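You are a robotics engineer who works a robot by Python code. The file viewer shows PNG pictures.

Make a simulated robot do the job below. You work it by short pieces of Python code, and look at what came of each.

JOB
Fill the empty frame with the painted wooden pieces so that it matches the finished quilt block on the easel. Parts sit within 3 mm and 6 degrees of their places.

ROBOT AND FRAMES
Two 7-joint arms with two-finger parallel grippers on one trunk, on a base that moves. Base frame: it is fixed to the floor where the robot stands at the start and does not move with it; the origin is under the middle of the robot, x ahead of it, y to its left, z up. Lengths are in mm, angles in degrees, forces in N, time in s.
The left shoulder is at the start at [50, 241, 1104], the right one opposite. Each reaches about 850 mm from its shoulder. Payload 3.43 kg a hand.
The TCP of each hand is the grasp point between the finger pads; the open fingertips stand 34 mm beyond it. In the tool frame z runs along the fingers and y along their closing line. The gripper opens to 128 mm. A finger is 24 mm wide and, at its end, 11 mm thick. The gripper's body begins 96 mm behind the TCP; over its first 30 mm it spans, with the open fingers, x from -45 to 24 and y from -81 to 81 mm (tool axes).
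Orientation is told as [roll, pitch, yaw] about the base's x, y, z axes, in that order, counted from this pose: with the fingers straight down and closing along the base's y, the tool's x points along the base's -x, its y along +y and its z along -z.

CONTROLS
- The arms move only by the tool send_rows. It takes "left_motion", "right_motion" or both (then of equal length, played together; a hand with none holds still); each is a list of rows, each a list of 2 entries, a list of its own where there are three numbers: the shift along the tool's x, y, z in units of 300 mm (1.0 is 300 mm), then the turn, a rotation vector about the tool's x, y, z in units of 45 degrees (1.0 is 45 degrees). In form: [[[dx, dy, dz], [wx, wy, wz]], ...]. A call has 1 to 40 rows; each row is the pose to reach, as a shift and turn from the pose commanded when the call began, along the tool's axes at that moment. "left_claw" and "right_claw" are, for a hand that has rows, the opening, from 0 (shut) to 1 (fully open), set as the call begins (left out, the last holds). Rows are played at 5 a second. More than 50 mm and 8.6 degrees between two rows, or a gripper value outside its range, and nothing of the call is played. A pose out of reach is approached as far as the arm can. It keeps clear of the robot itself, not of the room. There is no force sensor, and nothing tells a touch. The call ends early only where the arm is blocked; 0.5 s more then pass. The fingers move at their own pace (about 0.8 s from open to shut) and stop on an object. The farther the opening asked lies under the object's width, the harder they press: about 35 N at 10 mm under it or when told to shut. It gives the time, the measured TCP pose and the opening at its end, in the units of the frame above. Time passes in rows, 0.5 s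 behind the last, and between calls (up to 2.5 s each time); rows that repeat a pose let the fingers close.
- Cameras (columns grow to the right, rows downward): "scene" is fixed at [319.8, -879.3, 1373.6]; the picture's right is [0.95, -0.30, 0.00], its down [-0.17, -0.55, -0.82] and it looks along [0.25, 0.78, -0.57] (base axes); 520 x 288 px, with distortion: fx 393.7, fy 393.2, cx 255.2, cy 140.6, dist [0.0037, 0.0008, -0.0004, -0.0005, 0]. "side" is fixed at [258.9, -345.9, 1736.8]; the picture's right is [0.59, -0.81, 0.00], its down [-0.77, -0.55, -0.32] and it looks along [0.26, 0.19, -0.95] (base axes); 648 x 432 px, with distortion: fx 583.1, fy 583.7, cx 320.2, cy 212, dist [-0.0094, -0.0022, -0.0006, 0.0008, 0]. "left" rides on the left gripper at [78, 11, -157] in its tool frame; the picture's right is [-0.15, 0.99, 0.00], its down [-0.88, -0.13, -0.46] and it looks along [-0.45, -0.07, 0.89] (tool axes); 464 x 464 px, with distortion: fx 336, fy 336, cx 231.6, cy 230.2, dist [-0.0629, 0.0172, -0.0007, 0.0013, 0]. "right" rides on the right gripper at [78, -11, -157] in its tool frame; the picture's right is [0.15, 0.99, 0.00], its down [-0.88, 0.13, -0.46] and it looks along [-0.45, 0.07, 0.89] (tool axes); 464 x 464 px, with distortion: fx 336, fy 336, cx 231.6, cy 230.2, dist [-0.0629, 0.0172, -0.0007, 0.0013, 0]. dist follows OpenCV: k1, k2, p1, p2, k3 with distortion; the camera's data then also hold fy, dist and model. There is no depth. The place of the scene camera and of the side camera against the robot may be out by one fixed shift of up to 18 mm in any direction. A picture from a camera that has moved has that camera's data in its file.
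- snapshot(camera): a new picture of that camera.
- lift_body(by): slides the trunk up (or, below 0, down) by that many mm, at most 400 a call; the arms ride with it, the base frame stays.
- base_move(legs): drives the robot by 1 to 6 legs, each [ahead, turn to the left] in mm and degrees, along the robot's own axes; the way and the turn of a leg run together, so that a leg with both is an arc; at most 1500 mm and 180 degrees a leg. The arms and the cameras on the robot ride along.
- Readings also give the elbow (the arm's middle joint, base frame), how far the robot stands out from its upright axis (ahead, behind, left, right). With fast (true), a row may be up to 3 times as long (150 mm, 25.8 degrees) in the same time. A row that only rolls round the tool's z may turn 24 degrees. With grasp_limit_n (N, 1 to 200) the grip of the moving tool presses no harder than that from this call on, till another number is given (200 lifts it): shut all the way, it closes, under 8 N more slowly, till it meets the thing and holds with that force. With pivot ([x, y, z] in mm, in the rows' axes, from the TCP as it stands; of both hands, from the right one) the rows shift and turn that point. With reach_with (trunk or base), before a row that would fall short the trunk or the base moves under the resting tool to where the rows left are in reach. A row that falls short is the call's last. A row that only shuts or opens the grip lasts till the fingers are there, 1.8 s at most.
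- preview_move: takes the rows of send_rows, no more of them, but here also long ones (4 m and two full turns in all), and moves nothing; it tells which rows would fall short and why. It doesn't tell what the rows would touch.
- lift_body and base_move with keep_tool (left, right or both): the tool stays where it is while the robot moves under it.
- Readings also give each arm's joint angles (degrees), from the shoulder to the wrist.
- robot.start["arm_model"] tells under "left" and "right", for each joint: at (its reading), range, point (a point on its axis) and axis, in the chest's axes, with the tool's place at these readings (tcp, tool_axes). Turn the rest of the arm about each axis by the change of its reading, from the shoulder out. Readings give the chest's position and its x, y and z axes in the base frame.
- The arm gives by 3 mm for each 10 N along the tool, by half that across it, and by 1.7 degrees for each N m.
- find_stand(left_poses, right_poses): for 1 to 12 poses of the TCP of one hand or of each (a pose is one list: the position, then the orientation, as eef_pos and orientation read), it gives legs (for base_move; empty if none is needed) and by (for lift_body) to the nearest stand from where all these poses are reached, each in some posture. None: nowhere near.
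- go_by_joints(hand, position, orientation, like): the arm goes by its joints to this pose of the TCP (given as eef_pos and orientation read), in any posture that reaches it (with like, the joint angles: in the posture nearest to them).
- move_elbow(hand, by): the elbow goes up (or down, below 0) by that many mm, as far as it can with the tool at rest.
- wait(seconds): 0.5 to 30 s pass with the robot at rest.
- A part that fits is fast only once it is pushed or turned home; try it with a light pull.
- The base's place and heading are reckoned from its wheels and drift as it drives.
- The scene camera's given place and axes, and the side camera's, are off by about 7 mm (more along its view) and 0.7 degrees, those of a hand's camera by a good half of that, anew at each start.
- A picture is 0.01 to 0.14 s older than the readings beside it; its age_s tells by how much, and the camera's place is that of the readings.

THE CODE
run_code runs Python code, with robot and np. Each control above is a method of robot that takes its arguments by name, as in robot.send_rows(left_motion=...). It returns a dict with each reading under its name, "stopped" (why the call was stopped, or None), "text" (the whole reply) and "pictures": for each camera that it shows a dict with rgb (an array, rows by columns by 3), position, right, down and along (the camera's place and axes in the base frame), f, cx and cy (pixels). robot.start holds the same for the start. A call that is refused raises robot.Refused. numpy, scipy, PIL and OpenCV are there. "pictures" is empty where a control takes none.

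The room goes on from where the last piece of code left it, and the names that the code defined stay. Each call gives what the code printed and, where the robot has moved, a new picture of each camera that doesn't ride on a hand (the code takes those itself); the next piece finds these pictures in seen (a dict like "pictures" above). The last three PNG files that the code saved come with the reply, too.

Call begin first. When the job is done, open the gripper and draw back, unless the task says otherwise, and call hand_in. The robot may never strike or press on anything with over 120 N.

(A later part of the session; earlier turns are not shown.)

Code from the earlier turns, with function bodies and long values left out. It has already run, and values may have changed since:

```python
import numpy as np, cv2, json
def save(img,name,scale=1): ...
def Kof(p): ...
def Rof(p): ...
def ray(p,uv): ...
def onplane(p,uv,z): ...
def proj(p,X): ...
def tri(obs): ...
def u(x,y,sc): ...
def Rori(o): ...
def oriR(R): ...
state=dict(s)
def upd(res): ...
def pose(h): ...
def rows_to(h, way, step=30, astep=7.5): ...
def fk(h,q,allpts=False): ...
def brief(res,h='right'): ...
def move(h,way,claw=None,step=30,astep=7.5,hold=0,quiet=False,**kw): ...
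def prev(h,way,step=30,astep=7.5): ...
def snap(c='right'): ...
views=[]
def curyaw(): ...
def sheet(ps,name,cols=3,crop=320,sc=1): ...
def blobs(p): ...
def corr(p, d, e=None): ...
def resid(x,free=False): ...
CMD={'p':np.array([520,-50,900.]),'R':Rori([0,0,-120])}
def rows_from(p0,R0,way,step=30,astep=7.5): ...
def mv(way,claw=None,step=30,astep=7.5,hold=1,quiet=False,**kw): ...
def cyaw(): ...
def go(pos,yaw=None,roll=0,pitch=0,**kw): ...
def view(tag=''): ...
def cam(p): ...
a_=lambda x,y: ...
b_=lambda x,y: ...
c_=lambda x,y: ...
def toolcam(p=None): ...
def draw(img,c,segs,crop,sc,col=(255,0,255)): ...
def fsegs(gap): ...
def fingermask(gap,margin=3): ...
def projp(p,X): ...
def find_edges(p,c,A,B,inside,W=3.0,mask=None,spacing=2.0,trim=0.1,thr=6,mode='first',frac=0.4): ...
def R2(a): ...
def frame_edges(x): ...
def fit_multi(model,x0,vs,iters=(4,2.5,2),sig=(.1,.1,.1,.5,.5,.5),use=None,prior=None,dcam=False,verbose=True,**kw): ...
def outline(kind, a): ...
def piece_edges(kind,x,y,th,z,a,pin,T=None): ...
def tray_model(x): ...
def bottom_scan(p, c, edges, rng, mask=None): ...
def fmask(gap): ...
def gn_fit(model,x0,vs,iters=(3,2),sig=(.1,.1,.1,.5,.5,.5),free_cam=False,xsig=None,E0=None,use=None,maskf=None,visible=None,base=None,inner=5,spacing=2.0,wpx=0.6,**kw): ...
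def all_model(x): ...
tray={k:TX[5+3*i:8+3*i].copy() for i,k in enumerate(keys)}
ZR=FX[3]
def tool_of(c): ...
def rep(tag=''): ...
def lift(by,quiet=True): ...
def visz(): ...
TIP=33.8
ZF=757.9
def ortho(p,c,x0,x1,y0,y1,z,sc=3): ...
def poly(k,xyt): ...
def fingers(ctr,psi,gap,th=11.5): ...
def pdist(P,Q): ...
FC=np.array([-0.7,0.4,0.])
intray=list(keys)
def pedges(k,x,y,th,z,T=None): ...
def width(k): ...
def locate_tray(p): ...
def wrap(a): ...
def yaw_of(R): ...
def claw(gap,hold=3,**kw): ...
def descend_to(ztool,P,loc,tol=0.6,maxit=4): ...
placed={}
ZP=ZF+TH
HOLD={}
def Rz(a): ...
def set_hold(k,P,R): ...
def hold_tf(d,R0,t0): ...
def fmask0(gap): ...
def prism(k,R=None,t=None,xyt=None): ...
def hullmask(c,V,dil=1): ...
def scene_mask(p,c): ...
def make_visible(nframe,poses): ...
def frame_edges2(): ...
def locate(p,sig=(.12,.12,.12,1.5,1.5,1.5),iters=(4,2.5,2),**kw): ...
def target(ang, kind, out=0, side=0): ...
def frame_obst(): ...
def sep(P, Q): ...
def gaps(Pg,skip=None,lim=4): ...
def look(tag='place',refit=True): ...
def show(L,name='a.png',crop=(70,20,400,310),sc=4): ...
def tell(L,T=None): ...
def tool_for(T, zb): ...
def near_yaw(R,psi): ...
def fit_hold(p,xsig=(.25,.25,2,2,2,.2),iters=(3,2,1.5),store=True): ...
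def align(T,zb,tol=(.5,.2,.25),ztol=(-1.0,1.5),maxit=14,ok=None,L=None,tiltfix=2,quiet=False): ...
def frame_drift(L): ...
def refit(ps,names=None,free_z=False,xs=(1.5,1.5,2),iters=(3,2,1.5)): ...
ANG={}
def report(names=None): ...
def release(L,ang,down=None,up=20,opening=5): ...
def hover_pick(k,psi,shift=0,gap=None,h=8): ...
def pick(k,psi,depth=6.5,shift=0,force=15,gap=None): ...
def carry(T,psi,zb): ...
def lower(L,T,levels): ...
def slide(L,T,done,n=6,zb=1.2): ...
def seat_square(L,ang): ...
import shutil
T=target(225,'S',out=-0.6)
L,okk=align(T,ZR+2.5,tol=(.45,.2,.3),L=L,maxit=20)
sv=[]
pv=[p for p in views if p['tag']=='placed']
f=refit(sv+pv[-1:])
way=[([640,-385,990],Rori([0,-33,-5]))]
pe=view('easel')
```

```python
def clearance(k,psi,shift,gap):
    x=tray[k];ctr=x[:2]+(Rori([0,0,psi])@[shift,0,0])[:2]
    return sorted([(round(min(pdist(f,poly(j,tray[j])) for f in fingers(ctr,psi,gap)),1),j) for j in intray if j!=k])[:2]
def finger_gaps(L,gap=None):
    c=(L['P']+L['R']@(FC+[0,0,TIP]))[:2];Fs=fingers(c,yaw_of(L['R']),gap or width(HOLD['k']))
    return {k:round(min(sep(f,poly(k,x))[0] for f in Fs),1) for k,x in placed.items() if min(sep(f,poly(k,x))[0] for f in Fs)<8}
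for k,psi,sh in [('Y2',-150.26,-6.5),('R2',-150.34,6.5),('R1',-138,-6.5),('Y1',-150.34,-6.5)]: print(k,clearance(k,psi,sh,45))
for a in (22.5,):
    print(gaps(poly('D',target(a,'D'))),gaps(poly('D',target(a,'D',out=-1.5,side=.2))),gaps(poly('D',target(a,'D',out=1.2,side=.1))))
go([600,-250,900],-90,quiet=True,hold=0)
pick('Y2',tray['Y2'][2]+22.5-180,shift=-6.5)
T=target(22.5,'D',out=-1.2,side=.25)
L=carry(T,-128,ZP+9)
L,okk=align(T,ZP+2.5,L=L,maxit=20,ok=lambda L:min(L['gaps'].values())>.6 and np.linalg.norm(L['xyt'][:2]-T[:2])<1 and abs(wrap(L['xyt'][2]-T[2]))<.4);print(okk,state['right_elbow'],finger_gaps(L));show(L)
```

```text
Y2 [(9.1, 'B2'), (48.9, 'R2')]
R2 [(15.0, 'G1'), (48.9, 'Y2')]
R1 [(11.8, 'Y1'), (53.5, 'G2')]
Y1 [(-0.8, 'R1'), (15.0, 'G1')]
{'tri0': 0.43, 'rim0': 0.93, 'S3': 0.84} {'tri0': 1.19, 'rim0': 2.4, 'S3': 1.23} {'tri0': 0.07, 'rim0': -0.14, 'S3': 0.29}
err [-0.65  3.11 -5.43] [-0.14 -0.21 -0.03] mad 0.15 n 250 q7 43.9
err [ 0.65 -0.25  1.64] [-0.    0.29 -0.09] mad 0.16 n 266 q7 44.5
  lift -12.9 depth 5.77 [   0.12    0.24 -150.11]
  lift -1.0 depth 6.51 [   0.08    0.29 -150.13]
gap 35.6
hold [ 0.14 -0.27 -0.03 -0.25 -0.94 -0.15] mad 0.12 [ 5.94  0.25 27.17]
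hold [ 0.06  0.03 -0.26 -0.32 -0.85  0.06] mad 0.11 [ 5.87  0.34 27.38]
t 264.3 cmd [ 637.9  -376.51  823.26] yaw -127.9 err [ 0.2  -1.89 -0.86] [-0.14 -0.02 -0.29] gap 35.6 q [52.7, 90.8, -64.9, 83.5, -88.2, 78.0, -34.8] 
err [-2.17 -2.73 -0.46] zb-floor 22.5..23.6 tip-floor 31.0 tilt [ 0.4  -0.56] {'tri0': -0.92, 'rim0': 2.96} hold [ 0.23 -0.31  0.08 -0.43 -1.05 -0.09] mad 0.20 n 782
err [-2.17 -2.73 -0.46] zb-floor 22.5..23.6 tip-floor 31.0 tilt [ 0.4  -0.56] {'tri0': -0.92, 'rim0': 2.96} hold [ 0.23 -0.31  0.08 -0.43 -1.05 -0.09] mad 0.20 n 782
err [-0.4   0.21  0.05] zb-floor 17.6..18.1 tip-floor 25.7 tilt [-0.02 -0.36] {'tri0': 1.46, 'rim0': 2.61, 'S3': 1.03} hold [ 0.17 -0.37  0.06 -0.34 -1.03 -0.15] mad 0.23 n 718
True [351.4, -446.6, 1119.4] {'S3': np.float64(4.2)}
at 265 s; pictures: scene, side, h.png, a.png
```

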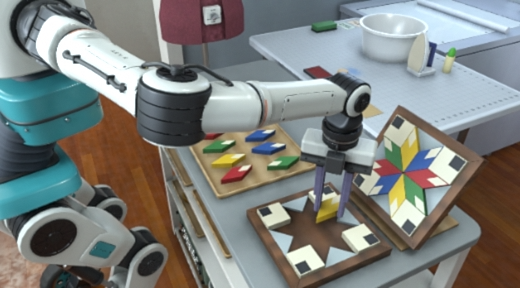

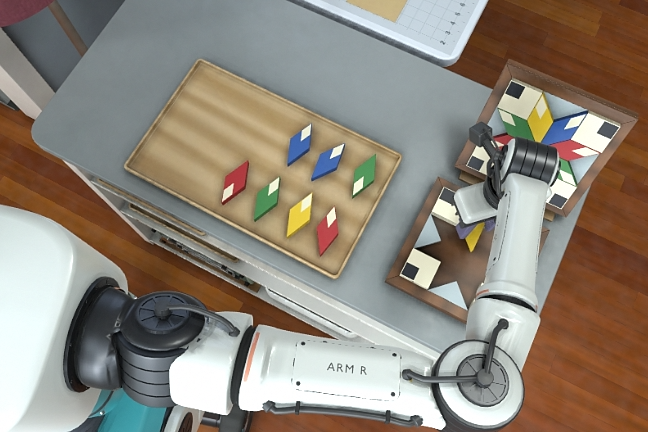

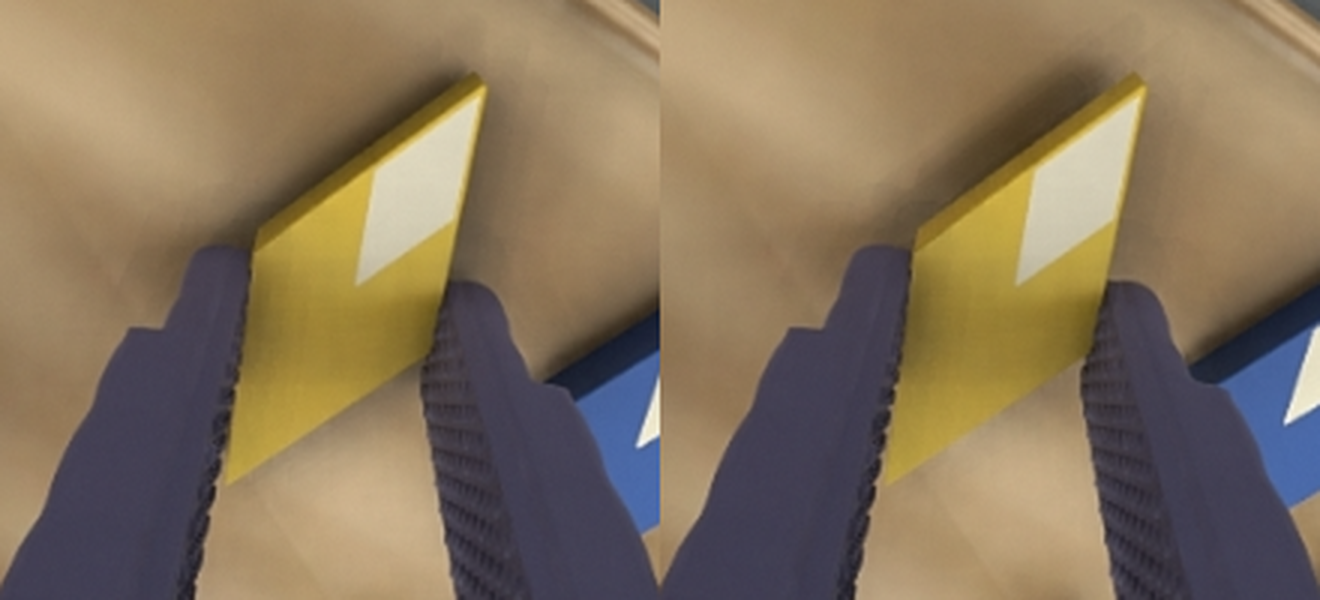

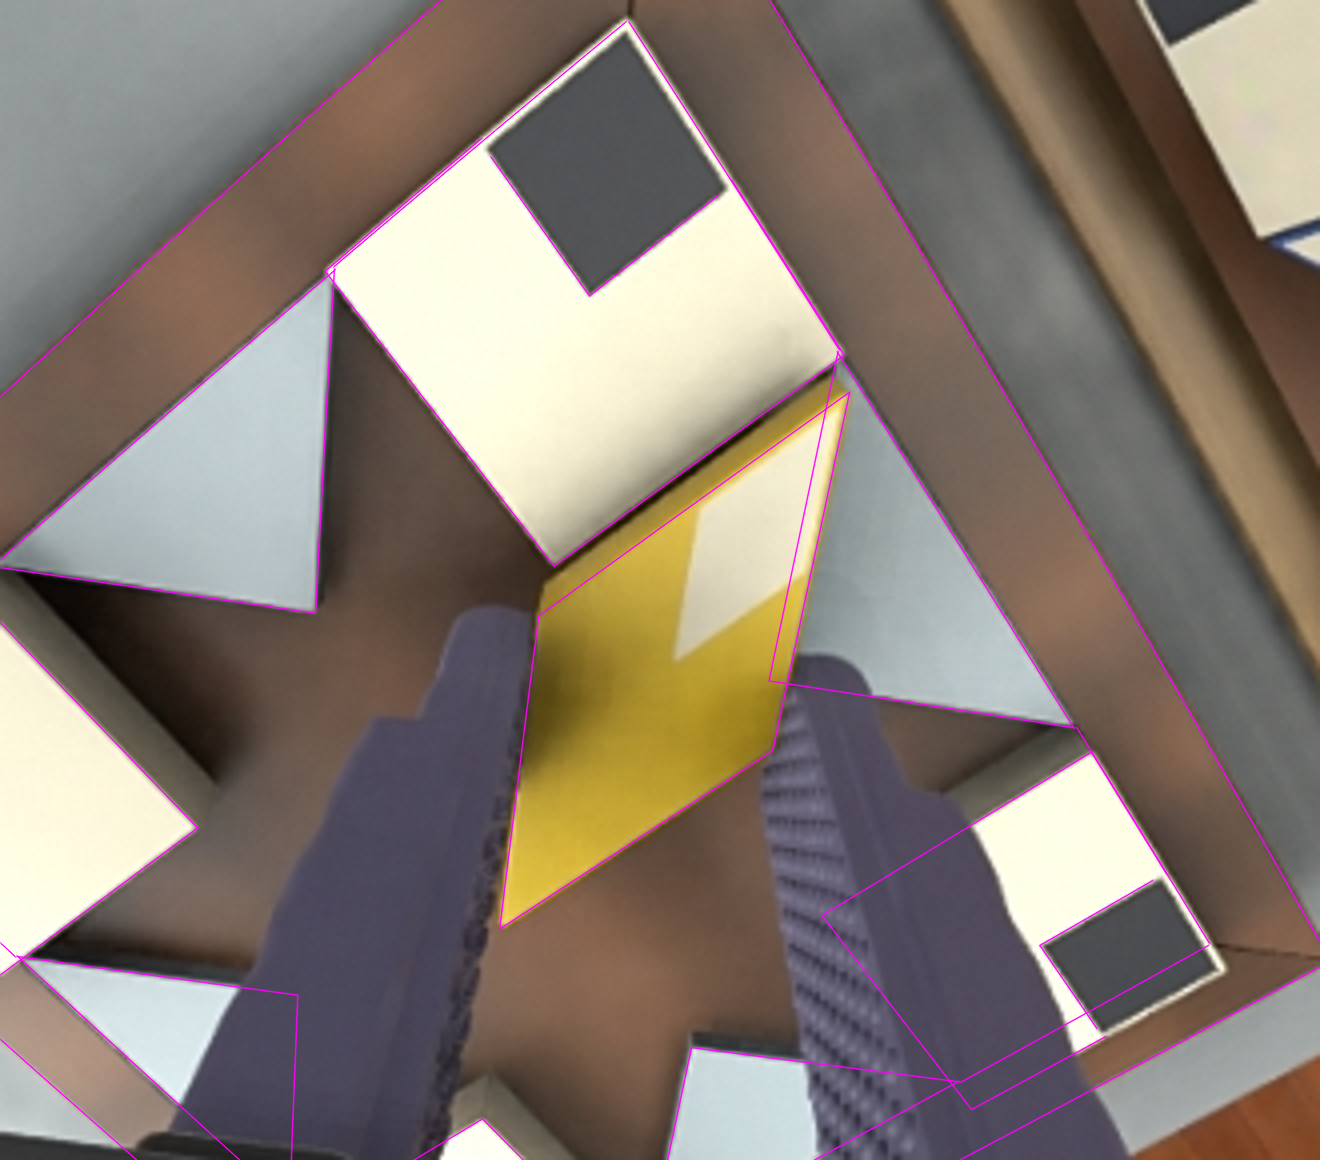

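```python
def seat_first(L,ang):
    L=lower(L,target(ang,'D'),(12,7,3.5,1.3))
    tr='tri%d'%(ang-22.5);sq=[k for k in placed if k[0]=='S' and ANG[k]==ang+22.5][0]
    L=slide(L,target(ang,'D',out=1.15,side=0),lambda L:L['gaps'][tr]<.25 and L['gaps'][sq]<.65,n=8)
    print('elbow',state['right_elbow'],'drift',frame_drift(L),finger_gaps(L))
    zb=L['zb'].min()-ZF
    return release(L,ang,down=zb if zb>1 else None)
f=seat_first(L,22.5)
```

```text
err [-2.38  1.14  0.03] zb-floor 12.5..13.0 tip-floor 20.5 tilt [ 0.07 -0.33] {'tri0': 2.39, 'rim0': 3.58, 'S3': 0.7} hold [ 0.08 -0.43  0.05 -0.23 -1.01 -0.26] mad 0.24 n 721
err [-1.77  0.6   0.  ] zb-floor 6.9..7.5 tip-floor 14.8 tilt [ 0.22 -0.34] {'tri0': 1.66, 'rim0': 2.8, 'S3': 0.96} hold [-0.   -0.53  0.09 -0.16 -1.02 -0.36] mad 0.21 n 722
err [-1.74  0.55  0.02] zb-floor 3.8..4.5 tip-floor 11.8 tilt [ 0.22 -0.33] {'tri0': 1.61, 'rim0': 2.76, 'S3': 0.99} hold [-0.01 -0.53  0.07 -0.15 -1.01 -0.36] mad 0.22 n 716
err [-1.71  0.6   0.02] zb-floor 1.5..2.0 tip-floor 9.3 tilt [ 0.18 -0.27] {'tri0': 1.64, 'rim0': 2.75, 'S3': 0.94} hold [-0.   -0.53  0.07 -0.16 -1.01 -0.36] mad 0.23 n 721
err [-1.98 -0.12  0.  ] zb-floor 0.4..1.1 tip-floor 8.4 tilt [ 0.2  -0.33] {'tri0': 0.64, 'rim0': 1.65, 'S3': 1.26} hold [-0.   -0.53  0.06 -0.16 -1.01 -0.36] mad 0.21 n 713
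err [-1.37  0.31 -0.01] zb-floor 0.4..0.9 tip-floor 8.4 tilt [ 0.17 -0.3 ] {'tri0': 0.8, 'rim0': 1.25, 'S3': 0.63} hold [ 0.11 -0.41  0.05 -0.28 -1.   -0.23] mad 0.23 n 708
err [-1.24  0.35 -0.09] zb-floor 0.3..0.9 tip-floor 8.4 tilt [ 0.17 -0.31] {'tri0': 0.72, 'rim0': 1.12, 'S3': 0.54} hold [ 0.14 -0.36  0.05 -0.32 -0.99 -0.19] mad 0.22 n 707
err [-0.98  0.28 -0.1 ] zb-floor 1.1..1.7 tip-floor 9.2 tilt [ 0.21 -0.35] {'tri0': 0.54, 'rim0': 0.85, 'S3': 0.5} hold [ 0.09 -0.41  0.03 -0.26 -0.98 -0.24] mad 0.22 n 707
err [-0.56  0.08 -0.08] zb-floor 1.0..1.8 tip-floor 9.1 tilt [ 0.17 -0.47] {'tri0': 0.22, 'rim0': 0.4, 'S3': 0.53} hold [ 0.07 -0.45  0.06 -0.24 -1.01 -0.27] mad 0.24 n 705
elbow [354.9, -444.5, 1102.1] drift [-0.32  0.65  0.87] {'S3': np.float64(2.3)}
 zb-floor 0.7..1.4 tip-floor 8.8 tilt [ 0.15 -0.45] {'tri0': 0.22, 'rim0': 0.37, 'S3': 0.57} hold [ 0.08 -0.43  0.05 -0.25 -1.01 -0.26] mad 0.22 n 704
dz {'Y2': np.float64(-0.6351348618816485)} mad 0.22 gap 41.1
Y2 22.5 off [-0.13  0.11] = 0.17 mm, -0.09 deg {'tri0': 0.52, 'rim0': 1.07, 'S3': 0.78}
at 273 s; pictures: scene, side, a.png
```

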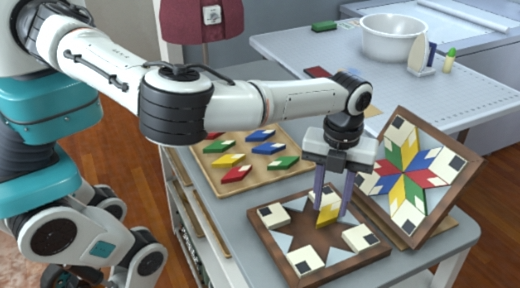

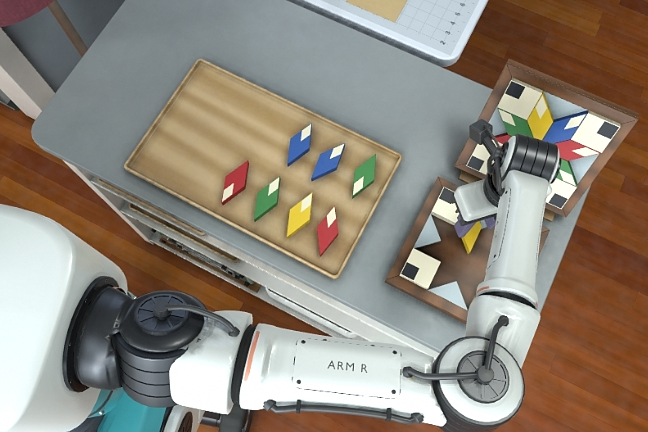

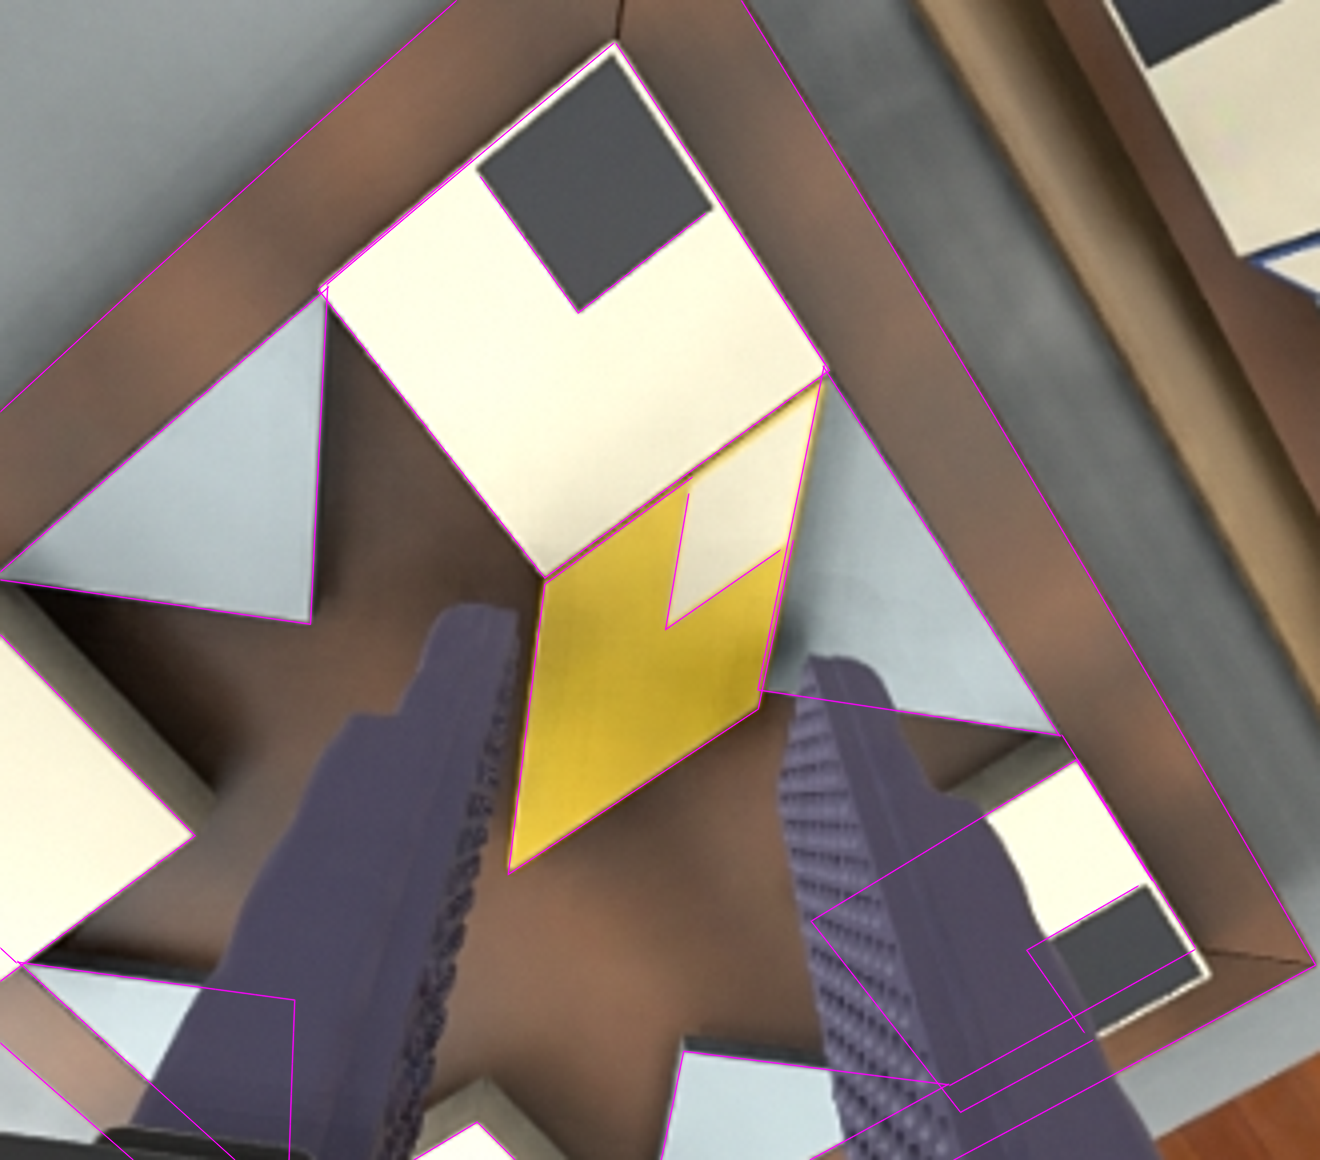

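```python
def okfirst(T): return lambda L:min(L['gaps'].values())>.6 and np.linalg.norm(L['xyt'][:2]-T[:2])<1 and abs(wrap(L['xyt'][2]-T[2]))<.4
pick('R2',tray['R2'][2]+22.5,shift=6.5)
T=target(112.5,'D',out=-1.2,side=.25)
L=carry(T,-218,ZP+9)
L,okk=align(T,ZP+2.5,L=L,maxit=20,ok=okfirst(T));print(okk,state['right_elbow'],finger_gaps(L));show(L)
```

```text
err [ 1.11  3.16 -4.36] [ 0.15  0.04 -0.17] mad 0.22 n 344 q7 62.4
err [ 0.08 -0.07 -0.09] [-0.26 -0.26  0.21] mad 0.23 n 310 q7 62.2
  lift -14.6 depth 5.68 [  -0.42   -0.06 -150.56]
  lift -1.0 depth 7.17 [  -0.36   -0.01 -150.58]
  lift 1.0 depth 6.37 [  -0.4    -0.1  -150.59]
gap 35.4
hold [ 0.11  0.44 -0.1  -0.59 -0.47  0.37] mad 0.24 [-7.97 -0.03 27.82]
hold [ 0.24  0.28  0.37 -0.17 -0.2   0.18] mad 0.19 [-7.55  0.24 27.63]
t 290.2 cmd [ 584.07 -359.49  823.48] yaw -217.7 err [-0.27 -3.61 -0.38] [-0.22  0.04  0.07] gap 35.4 q [48.5, 100.6, -66.3, 99.2, -85.8, 72.0, 61.6] 
err [-4.38  3.66  0.11] zb-floor 22.4..23.3 tip-floor 31.2 tilt [0.56 0.07] {'S2': -0.73, 'Y2': 2.6} hold [ 0.24  0.35  0.3  -0.21 -0.21  0.26] mad 0.19 n 981
err [-4.38  3.66  0.11] zb-floor 22.4..23.3 tip-floor 31.2 tilt [0.56 0.07] {'S2': -0.73, 'Y2': 2.6} hold [ 0.24  0.35  0.3  -0.21 -0.21  0.26] mad 0.19 n 981
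err [ 1.41  0.77 -0.35] zb-floor 17.6..17.9 tip-floor 26.1 tilt [0.15 0.19] {'tri90': 1.03, 'rim90': 1.02, 'S2': -0.2, 'Y2': 2.48} hold [ 0.24  0.33  0.27 -0.19 -0.21  0.24] mad 0.20 n 942
err [ 0.78 -0.24  0.05] zb-floor 17.6..17.7 tip-floor 26.0 tilt [-0.04 -0.13] {'tri90': 0.6, 'rim90': 1.34, 'S2': 0.93, 'Y2': 1.01} hold [ 0.24  0.32  0.28 -0.17 -0.2   0.23] mad 0.20 n 947
err [ 0.47 -0.15  0.05] zb-floor 17.4..17.5 tip-floor 25.8 tilt [-0.01 -0.13] {'tri90': 0.79, 'rim90': 1.66, 'S2': 0.97, 'Y2': 0.96} hold [ 0.24  0.33  0.25 -0.19 -0.21  0.24] mad 0.20 n 948
True [318.2, -459.5, 1148.6] {'S2': np.float64(3.8)}
at 292 s; pictures: scene, side, h.png, a.png
```

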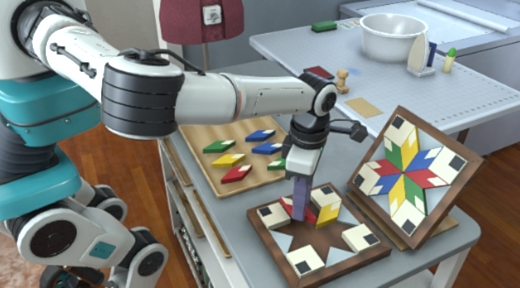

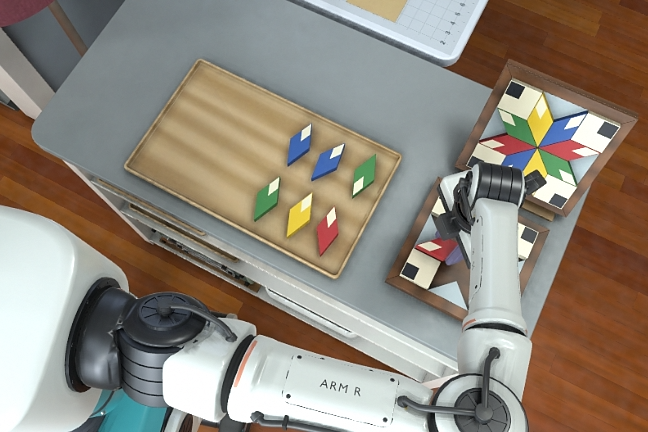

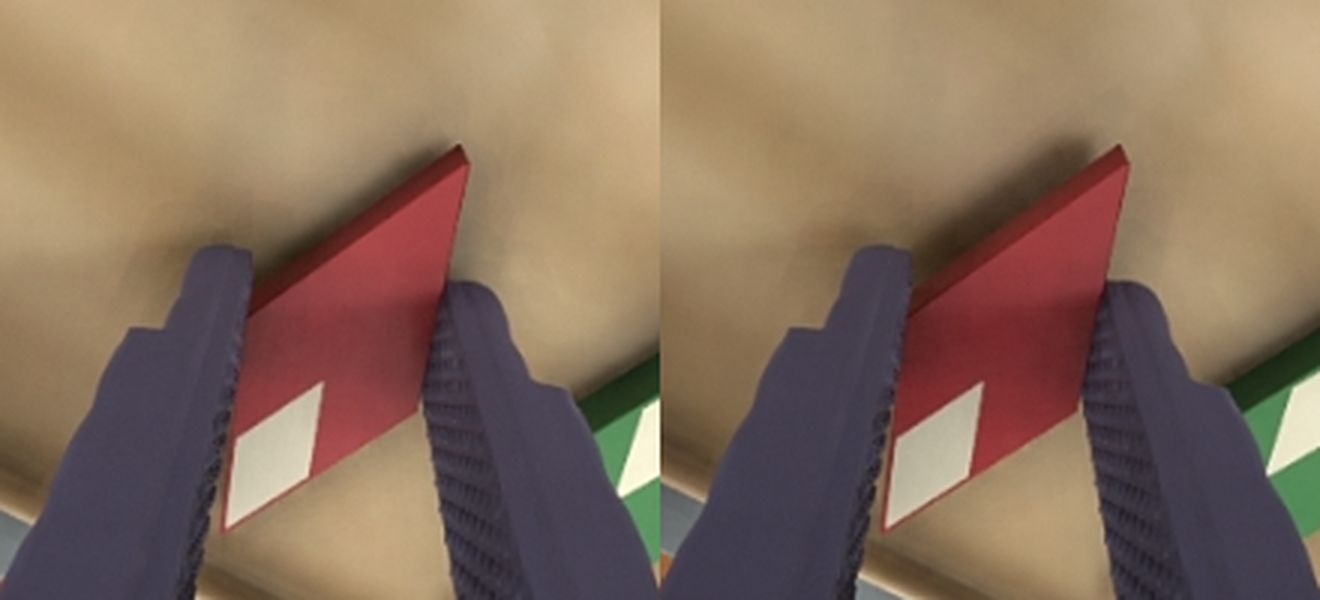

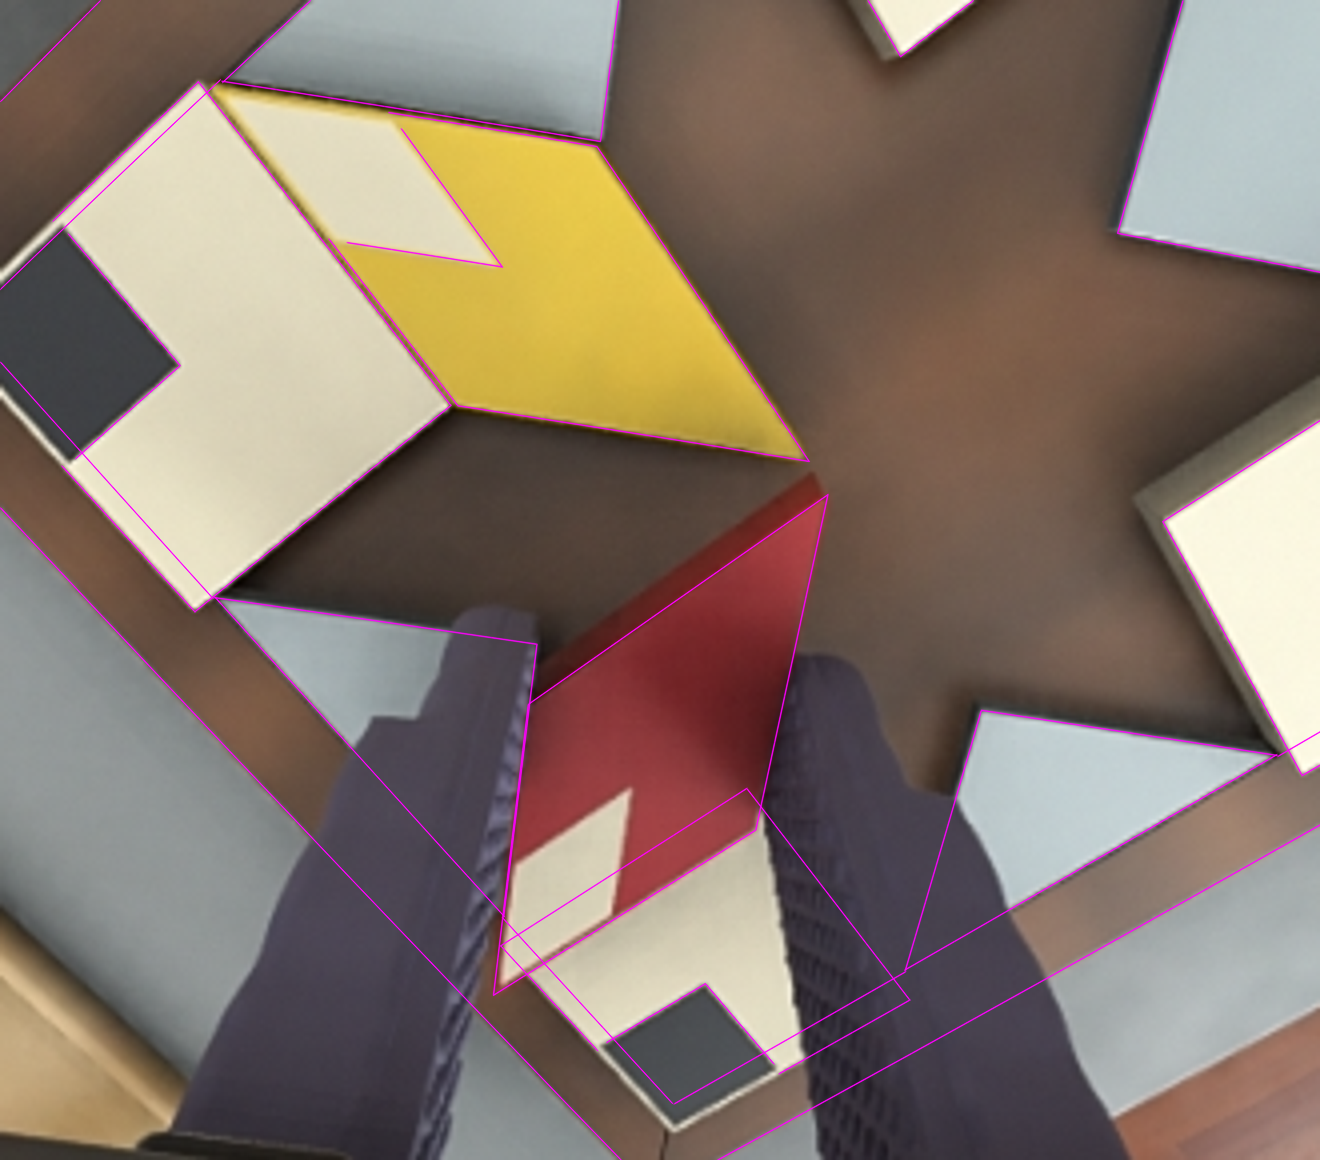

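```python
def seat_first(L,ang):
    L=lower(L,target(ang,'D'),(13,7,3.5,1.3))
    tr='tri%d'%(ang-22.5);sq=[k for k in placed if k[0]=='S' and ANG[k]==ang+22.5][0]
    L=slide(L,target(ang,'D',out=1.25,side=-.05),lambda L:L['gaps'][tr]<.12 and L['gaps'][sq]<.65,n=7)
    print('elbow',state['right_elbow'],'drift',frame_drift(L),finger_gaps(L))
    zb=L['zb'].min()-ZF
    return release(L,ang,down=zb if zb>1 else None)
f=seat_first(L,112.5)
f=refit(views[-2:],['R2','Y2']);report(['R2','Y2'])
```

```text
err [-1.27 -0.43  0.09] zb-floor 13.4..13.5 tip-floor 21.7 tilt [ 0.01 -0.12] {'tri90': 0.51, 'rim90': 1.97, 'S2': 1.64, 'Y2': 0.24} hold [ 0.24  0.32  0.22 -0.16 -0.21  0.23] mad 0.20 n 954
err [-1.41 -0.44  0.14] zb-floor 7.4..7.5 tip-floor 15.7 tilt [-0.01 -0.13] {'tri90': 0.55, 'rim90': 2.11, 'S2': 1.66, 'Y2': 0.15} hold [ 0.23  0.27  0.19 -0.09 -0.2   0.19] mad 0.22 n 941
err [-1.45 -0.09  0.16] zb-floor 3.4..3.7 tip-floor 11.7 tilt [ 0.   -0.36] {'tri90': 0.89, 'rim90': 2.29, 'S2': 1.33, 'Y2': 0.43} hold [ 0.09  0.09  0.15 -0.06 -0.21  0.06] mad 0.22 n 921
err [-1.64 -0.25  0.17] zb-floor 1.2..1.3 tip-floor 9.5 tilt [ 0.  -0.2] {'tri90': 0.81, 'rim90': 2.4, 'S2': 1.55, 'Y2': 0.22} hold [ 0.21  0.21  0.15 -0.02 -0.19  0.14] mad 0.22 n 920
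err [-2.26 -0.66  0.19] zb-floor 1.1..1.3 tip-floor 9.3 tilt [ 0.06 -0.33] {'tri90': 0.14, 'rim90': 1.66, 'S2': 1.72, 'Y2': -0.0} hold [ 0.12  0.11  0.13 -0.04 -0.2   0.07] mad 0.20 n 916
err [-2.24 -0.65  0.19] zb-floor 1.0..1.2 tip-floor 9.2 tilt [ 0.03 -0.33] {'tri90': 0.15, 'rim90': 1.64, 'S2': 1.7, 'Y2': 0.03} hold [ 0.12  0.11  0.14 -0.04 -0.2   0.07] mad 0.19 n 915
err [-1.11  0.2   0.23] zb-floor 1.1..1.7 tip-floor 9.3 tilt [ 0.02 -0.73] {'tri90': 0.49, 'rim90': 0.94, 'S2': 0.45, 'Y2': 1.27} hold [-0.15 -0.24  0.09 -0.08 -0.21 -0.19] mad 0.21 n 912
err [-1.09  0.39  0.19] zb-floor 1.0..1.5 tip-floor 9.2 tilt [ 0.04 -0.63] {'tri90': 0.66, 'rim90': 0.98, 'S2': 0.3, 'Y2': 1.42} hold [-0.08 -0.13  0.12 -0.07 -0.22 -0.12] mad 0.22 n 911
err [-0.39  0.22  0.16] zb-floor 1.0..1.2 tip-floor 9.2 tilt [ 0.14 -0.34] {'tri90': 0.24, 'rim90': 0.26, 'S2': 0.21, 'Y2': 1.97} hold [ 0.05  0.03  0.13 -0.05 -0.2   0.02] mad 0.20 n 902
err [-0.34  0.21  0.24] zb-floor 0.9..1.2 tip-floor 9.2 tilt [ 0.19 -0.48] {'tri90': 0.2, 'rim90': 0.23, 'S2': 0.14, 'Y2': 1.99} hold [ 0.03  0.01  0.14 -0.05 -0.2  -0.  ] mad 0.22 n 903
err [-0.3   0.18  0.28] zb-floor 0.9..1.4 tip-floor 9.2 tilt [ 0.36 -0.6 ] {'tri90': 0.15, 'rim90': 0.2, 'S2': 0.13, 'Y2': 2.0} hold [-0.01 -0.01  0.11 -0.07 -0.19 -0.01] mad 0.20 n 903
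elbow [318.6, -460.2, 1130.7] drift [ 0.63  0.38 -0.32] {'S2': np.float64(2.2)}
dz {'R2': np.float64(0.6655502544812192)} mad 0.22 gap 40.8
R2 112.5 off [ 0.47 -0.03] = 0.47 mm, 0.58 deg {'tri90': 0.15, 'rim90': 0.67, 'S2': 0.23, 'Y2': 1.41}
R2 112.5 off [0.58 0.02] = 0.58 mm, 0.44 deg {'tri90': 0.17, 'rim90': 0.55, 'S2': 0.24, 'Y2': 1.92}
Y2 22.5 off [0.41 0.14] = 0.43 mm, 0.13 deg {'tri0': 0.38, 'rim0': 0.65, 'S3': 0.53, 'R2': 1.92}
at 301 s; pictures: scene, side, a.png
```

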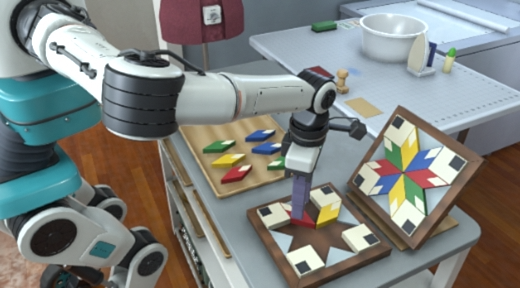

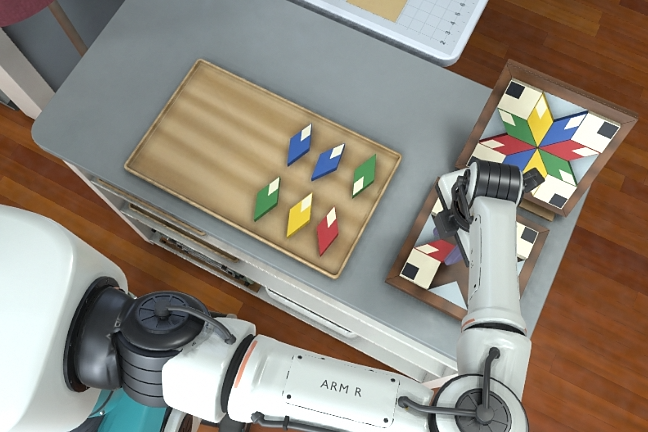

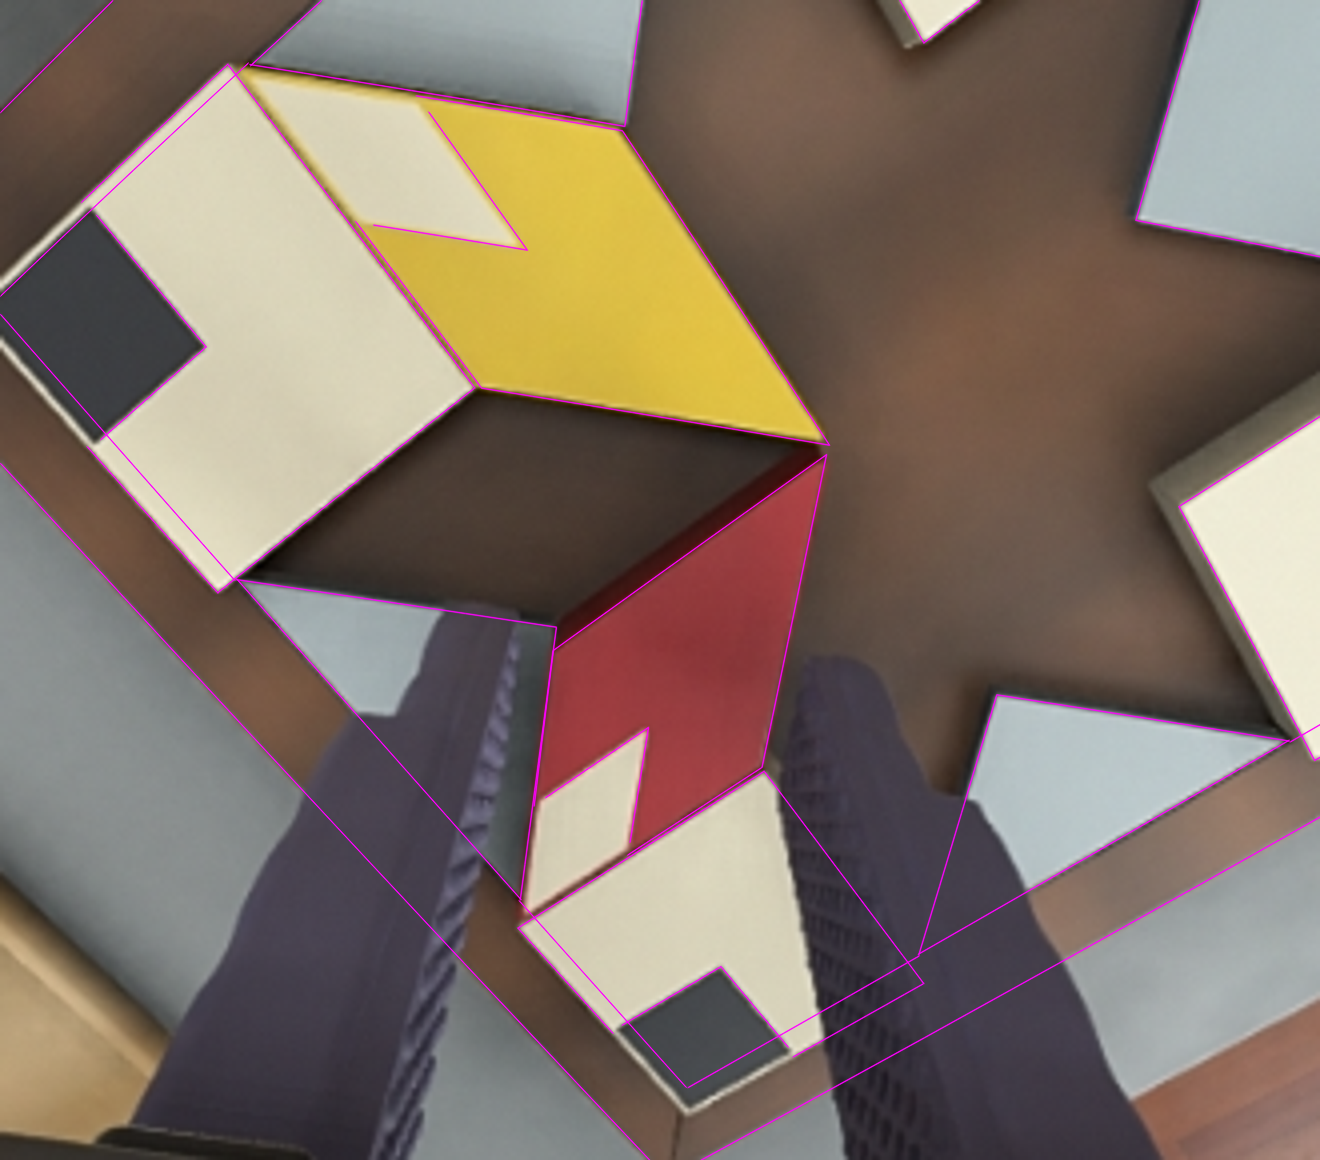

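```python
def align2(T,zb,ok,L=None,maxit=20,rounds=6):
    # line up, then check that it still holds after a first small step of the trunk
    for r in range(rounds):
        L,okk=align(T,zb+1.3,L=L,maxit=maxit,ok=ok,ztol=(-.6,1.5),tiltfix=2 if r==0 else 0)
        if not okk: return L,False
        lift(-max(1.2,L['zb'].min()-zb));L=look();print(' after step:',end=' ');tell(L,T)
        if ok(L): return L,True
        lift(1.5);L=None
    return look(),False
pick('R1',tray['R1'][2]+22.5-180,shift=-6.5)
T=target(292.5,'D',out=-0.9,side=.25)
L=carry(T,-218,ZP+9)
L,okk=align2(T,ZP+1.5,okfirst(T),L=L);print(okk,state['right_elbow'],finger_gaps(L));show(L)
```

```text
err [ 0.73  2.75 -1.97] [-0.04  0.09  0.39] mad 0.14 n 437 q7 25.3
err [ 0.21  0.61 -1.03] [-0.25 -0.42 -0.16] mad 0.13 n 460 q7 24.5
err [-0.74  1.1  -0.06] [-0.04  0.04 -0.15] mad 0.14 n 450 q7 24.9
err [-0.02 -0.1   0.17] [-0.11  0.06 -0.13] mad 0.14 n 464 q7 25.2
  lift -14.3 depth 5.68 [   0.01    0.13 -137.84]
  lift -1.0 depth 6.95 [  -0.      0.08 -137.82]
gap 35.7
hold [ 0.22  0.06 -0.02 -0.16 -0.65  0.15] mad 0.16 [ 5.38  0.11 27.01]
hold [ 0.25  0.12  0.07 -0.15 -0.64  0.18] mad 0.19 [ 5.39  0.12 27.03]
t 317.2 cmd [ 620.8  -432.89  822.94] yaw -217.6 err [-0.1  -3.01  0.96] [-0.1   0.2  -0.15] gap 35.7 q [47.5, 96.5, -63.8, 79.8, -82.7, 75.2, 45.6] 
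err [ 3.23 -2.65  0.39] zb-floor 23.6..24.3 tip-floor 31.8 tilt [0.35 0.15] {'tri270': -2.73, 'rim270': -2.01, 'S4': 1.91} hold [ 0.13  0.39 -0.44 -0.11 -0.46  0.31] mad 0.29 n 782
err [ 3.23 -2.65  0.39] zb-floor 23.6..24.3 tip-floor 31.8 tilt [0.35 0.15] {'tri270': -2.73, 'rim270': -2.01, 'S4': 1.91} hold [ 0.13  0.39 -0.44 -0.11 -0.46  0.31] mad 0.29 n 782
err [ 0.61 -0.06 -0.18] zb-floor 17.6..18.1 tip-floor 25.6 tilt [0.28 0.12] {'tri270': 0.59, 'rim270': 1.22, 'S4': 0.73, 'Y2': 1.35, 'R2': 0.94} hold [ 0.18  0.29 -0.32 -0.14 -0.51  0.26] mad 0.31 n 744
err [-0.35 -0.68 -0.2 ] zb-floor 17.4..17.8 tip-floor 25.4 tilt [0.22 0.13] {'tri270': 0.36, 'rim270': 1.86, 'S4': 1.67, 'Y2': 1.54, 'R2': 1.12} hold [ 0.18  0.3  -0.32 -0.14 -0.51  0.25] mad 0.31 n 759
err [0.13 0.95 0.36] zb-floor 16.0..16.6 tip-floor 24.1 tilt [0.29 0.17] {'tri270': 1.79, 'rim270': 2.22, 'S4': -0.22, 'Y2': 0.64, 'R2': 1.25} hold [ 0.16  0.35 -0.38 -0.13 -0.49  0.29] mad 0.31 n 751
err [ 0.05 -0.42  0.12] zb-floor 17.0..17.5 tip-floor 25.1 tilt [0.26 0.18] {'tri270': 0.59, 'rim270': 1.69, 'S4': 1.25, 'Y2': 1.69, 'R2': 1.28} hold [ 0.19  0.29 -0.33 -0.14 -0.51  0.26] mad 0.29 n 755
err [ 0.1   0.59 -0.13] zb-floor 16.6..17.1 tip-floor 24.7 tilt [0.28 0.09] {'tri270': 1.42, 'rim270': 1.96, 'S4': 0.34, 'Y2': 0.59, 'R2': 1.29} hold [ 0.16  0.36 -0.4  -0.12 -0.48  0.3 ] mad 0.32 n 755
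err [-0.73  0.04 -0.14] zb-floor 17.4..18.0 tip-floor 25.5 tilt [0.28 0.15] {'tri270': 1.21, 'rim270': 2.51, 'S4': 1.17, 'Y2': 0.78, 'R2': 0.46} hold [ 0.17  0.33 -0.37 -0.13 -0.49  0.28] mad 0.34 n 760
err [-0.51  0.06 -0.12] zb-floor 17.6..18.2 tip-floor 25.8 tilt [0.28 0.16] {'tri270': 1.16, 'rim270': 2.32, 'S4': 1.07, 'Y2': 0.86, 'R2': 0.55} hold [ 0.16  0.36 -0.39 -0.12 -0.48  0.3 ] mad 0.30 n 759
err [ 0.19 -0.58  0.4 ] zb-floor 16.5..17.0 tip-floor 24.6 tilt [0.26 0.15] {'tri270': 0.35, 'rim270': 1.59, 'S4': 1.14, 'Y2': 2.1, 'R2': 1.69} hold [ 0.16  0.37 -0.41 -0.13 -0.48  0.3 ] mad 0.30 n 753
err [ 0.17 -0.61 -0.12] zb-floor 17.5..17.9 tip-floor 25.5 tilt [0.25 0.09] {'tri270': 0.29, 'rim270': 1.43, 'S4': 1.42, 'Y2': 1.73, 'R2': 1.32} hold [ 0.17  0.31 -0.34 -0.14 -0.51  0.26] mad 0.30 n 754
err [ 0.45  0.67 -0.07] zb-floor 17.5..18.1 tip-floor 25.6 tilt [0.31 0.2 ] {'tri270': 1.4, 'rim270': 1.69, 'S4': 0.13, 'Y2': 0.77, 'R2': 1.45} hold [ 0.15  0.38 -0.42 -0.13 -0.48  0.3 ] mad 0.32 n 748
err [ 0.4   0.83 -0.02] zb-floor 17.3..18.0 tip-floor 25.5 tilt [0.34 0.24] {'tri270': 1.61, 'rim270': 1.8, 'S4': 0.01, 'Y2': 0.69, 'R2': 1.54} hold [ 0.13  0.42 -0.47 -0.11 -0.45  0.33] mad 0.32 n 752
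err [-0.63  0.24 -0.04] zb-floor 17.2..17.8 tip-floor 25.4 tilt [0.29 0.18] {'tri270': 1.44, 'rim270': 2.53, 'S4': 0.95, 'Y2': 0.7, 'R2': 0.62} hold [ 0.15  0.38 -0.42 -0.12 -0.48  0.3 ] mad 0.32 n 759
 after step: err [-0.4  -0.02 -0.13] zb-floor 16.3..16.8 tip-floor 24.4 tilt [0.23 0.09] {'tri270': 1.04, 'rim270': 2.18, 'S4': 1.1, 'Y2': 0.97, 'R2': 0.56} hold [ 0.18  0.31 -0.35 -0.14 -0.5   0.27] mad 0.30 n 752
err [-0.35  0.05 -0.1 ] zb-floor 18.1..18.6 tip-floor 26.2 tilt [0.25 0.18] {'tri270': 1.11, 'rim270': 2.17, 'S4': 1.01, 'Y2': 0.94, 'R2': 0.59} hold [ 0.17  0.34 -0.38 -0.13 -0.5   0.28] mad 0.32 n 762
err [-0.32  0.06 -0.1 ] zb-floor 18.2..18.7 tip-floor 26.3 tilt [0.24 0.19] {'tri270': 1.11, 'rim270': 2.15, 'S4': 0.99, 'Y2': 0.94, 'R2': 0.62} hold [ 0.17  0.34 -0.38 -0.12 -0.5   0.28] mad 0.31 n 758
 after step: err [-0.13  0.02 -0.15] zb-floor 15.6..16.0 tip-floor 23.6 tilt [0.22 0.13] {'tri270': 0.96, 'rim270': 1.94, 'S4': 0.95, 'Y2': 1.02, 'R2': 0.68} hold [ 0.19  0.3  -0.34 -0.13 -0.51  0.26] mad 0.31 n 753
True [331.6, -455.9, 1133.3] {'S4': np.float64(3.2)}
at 326 s; pictures: scene, side, h.png, a.png
```

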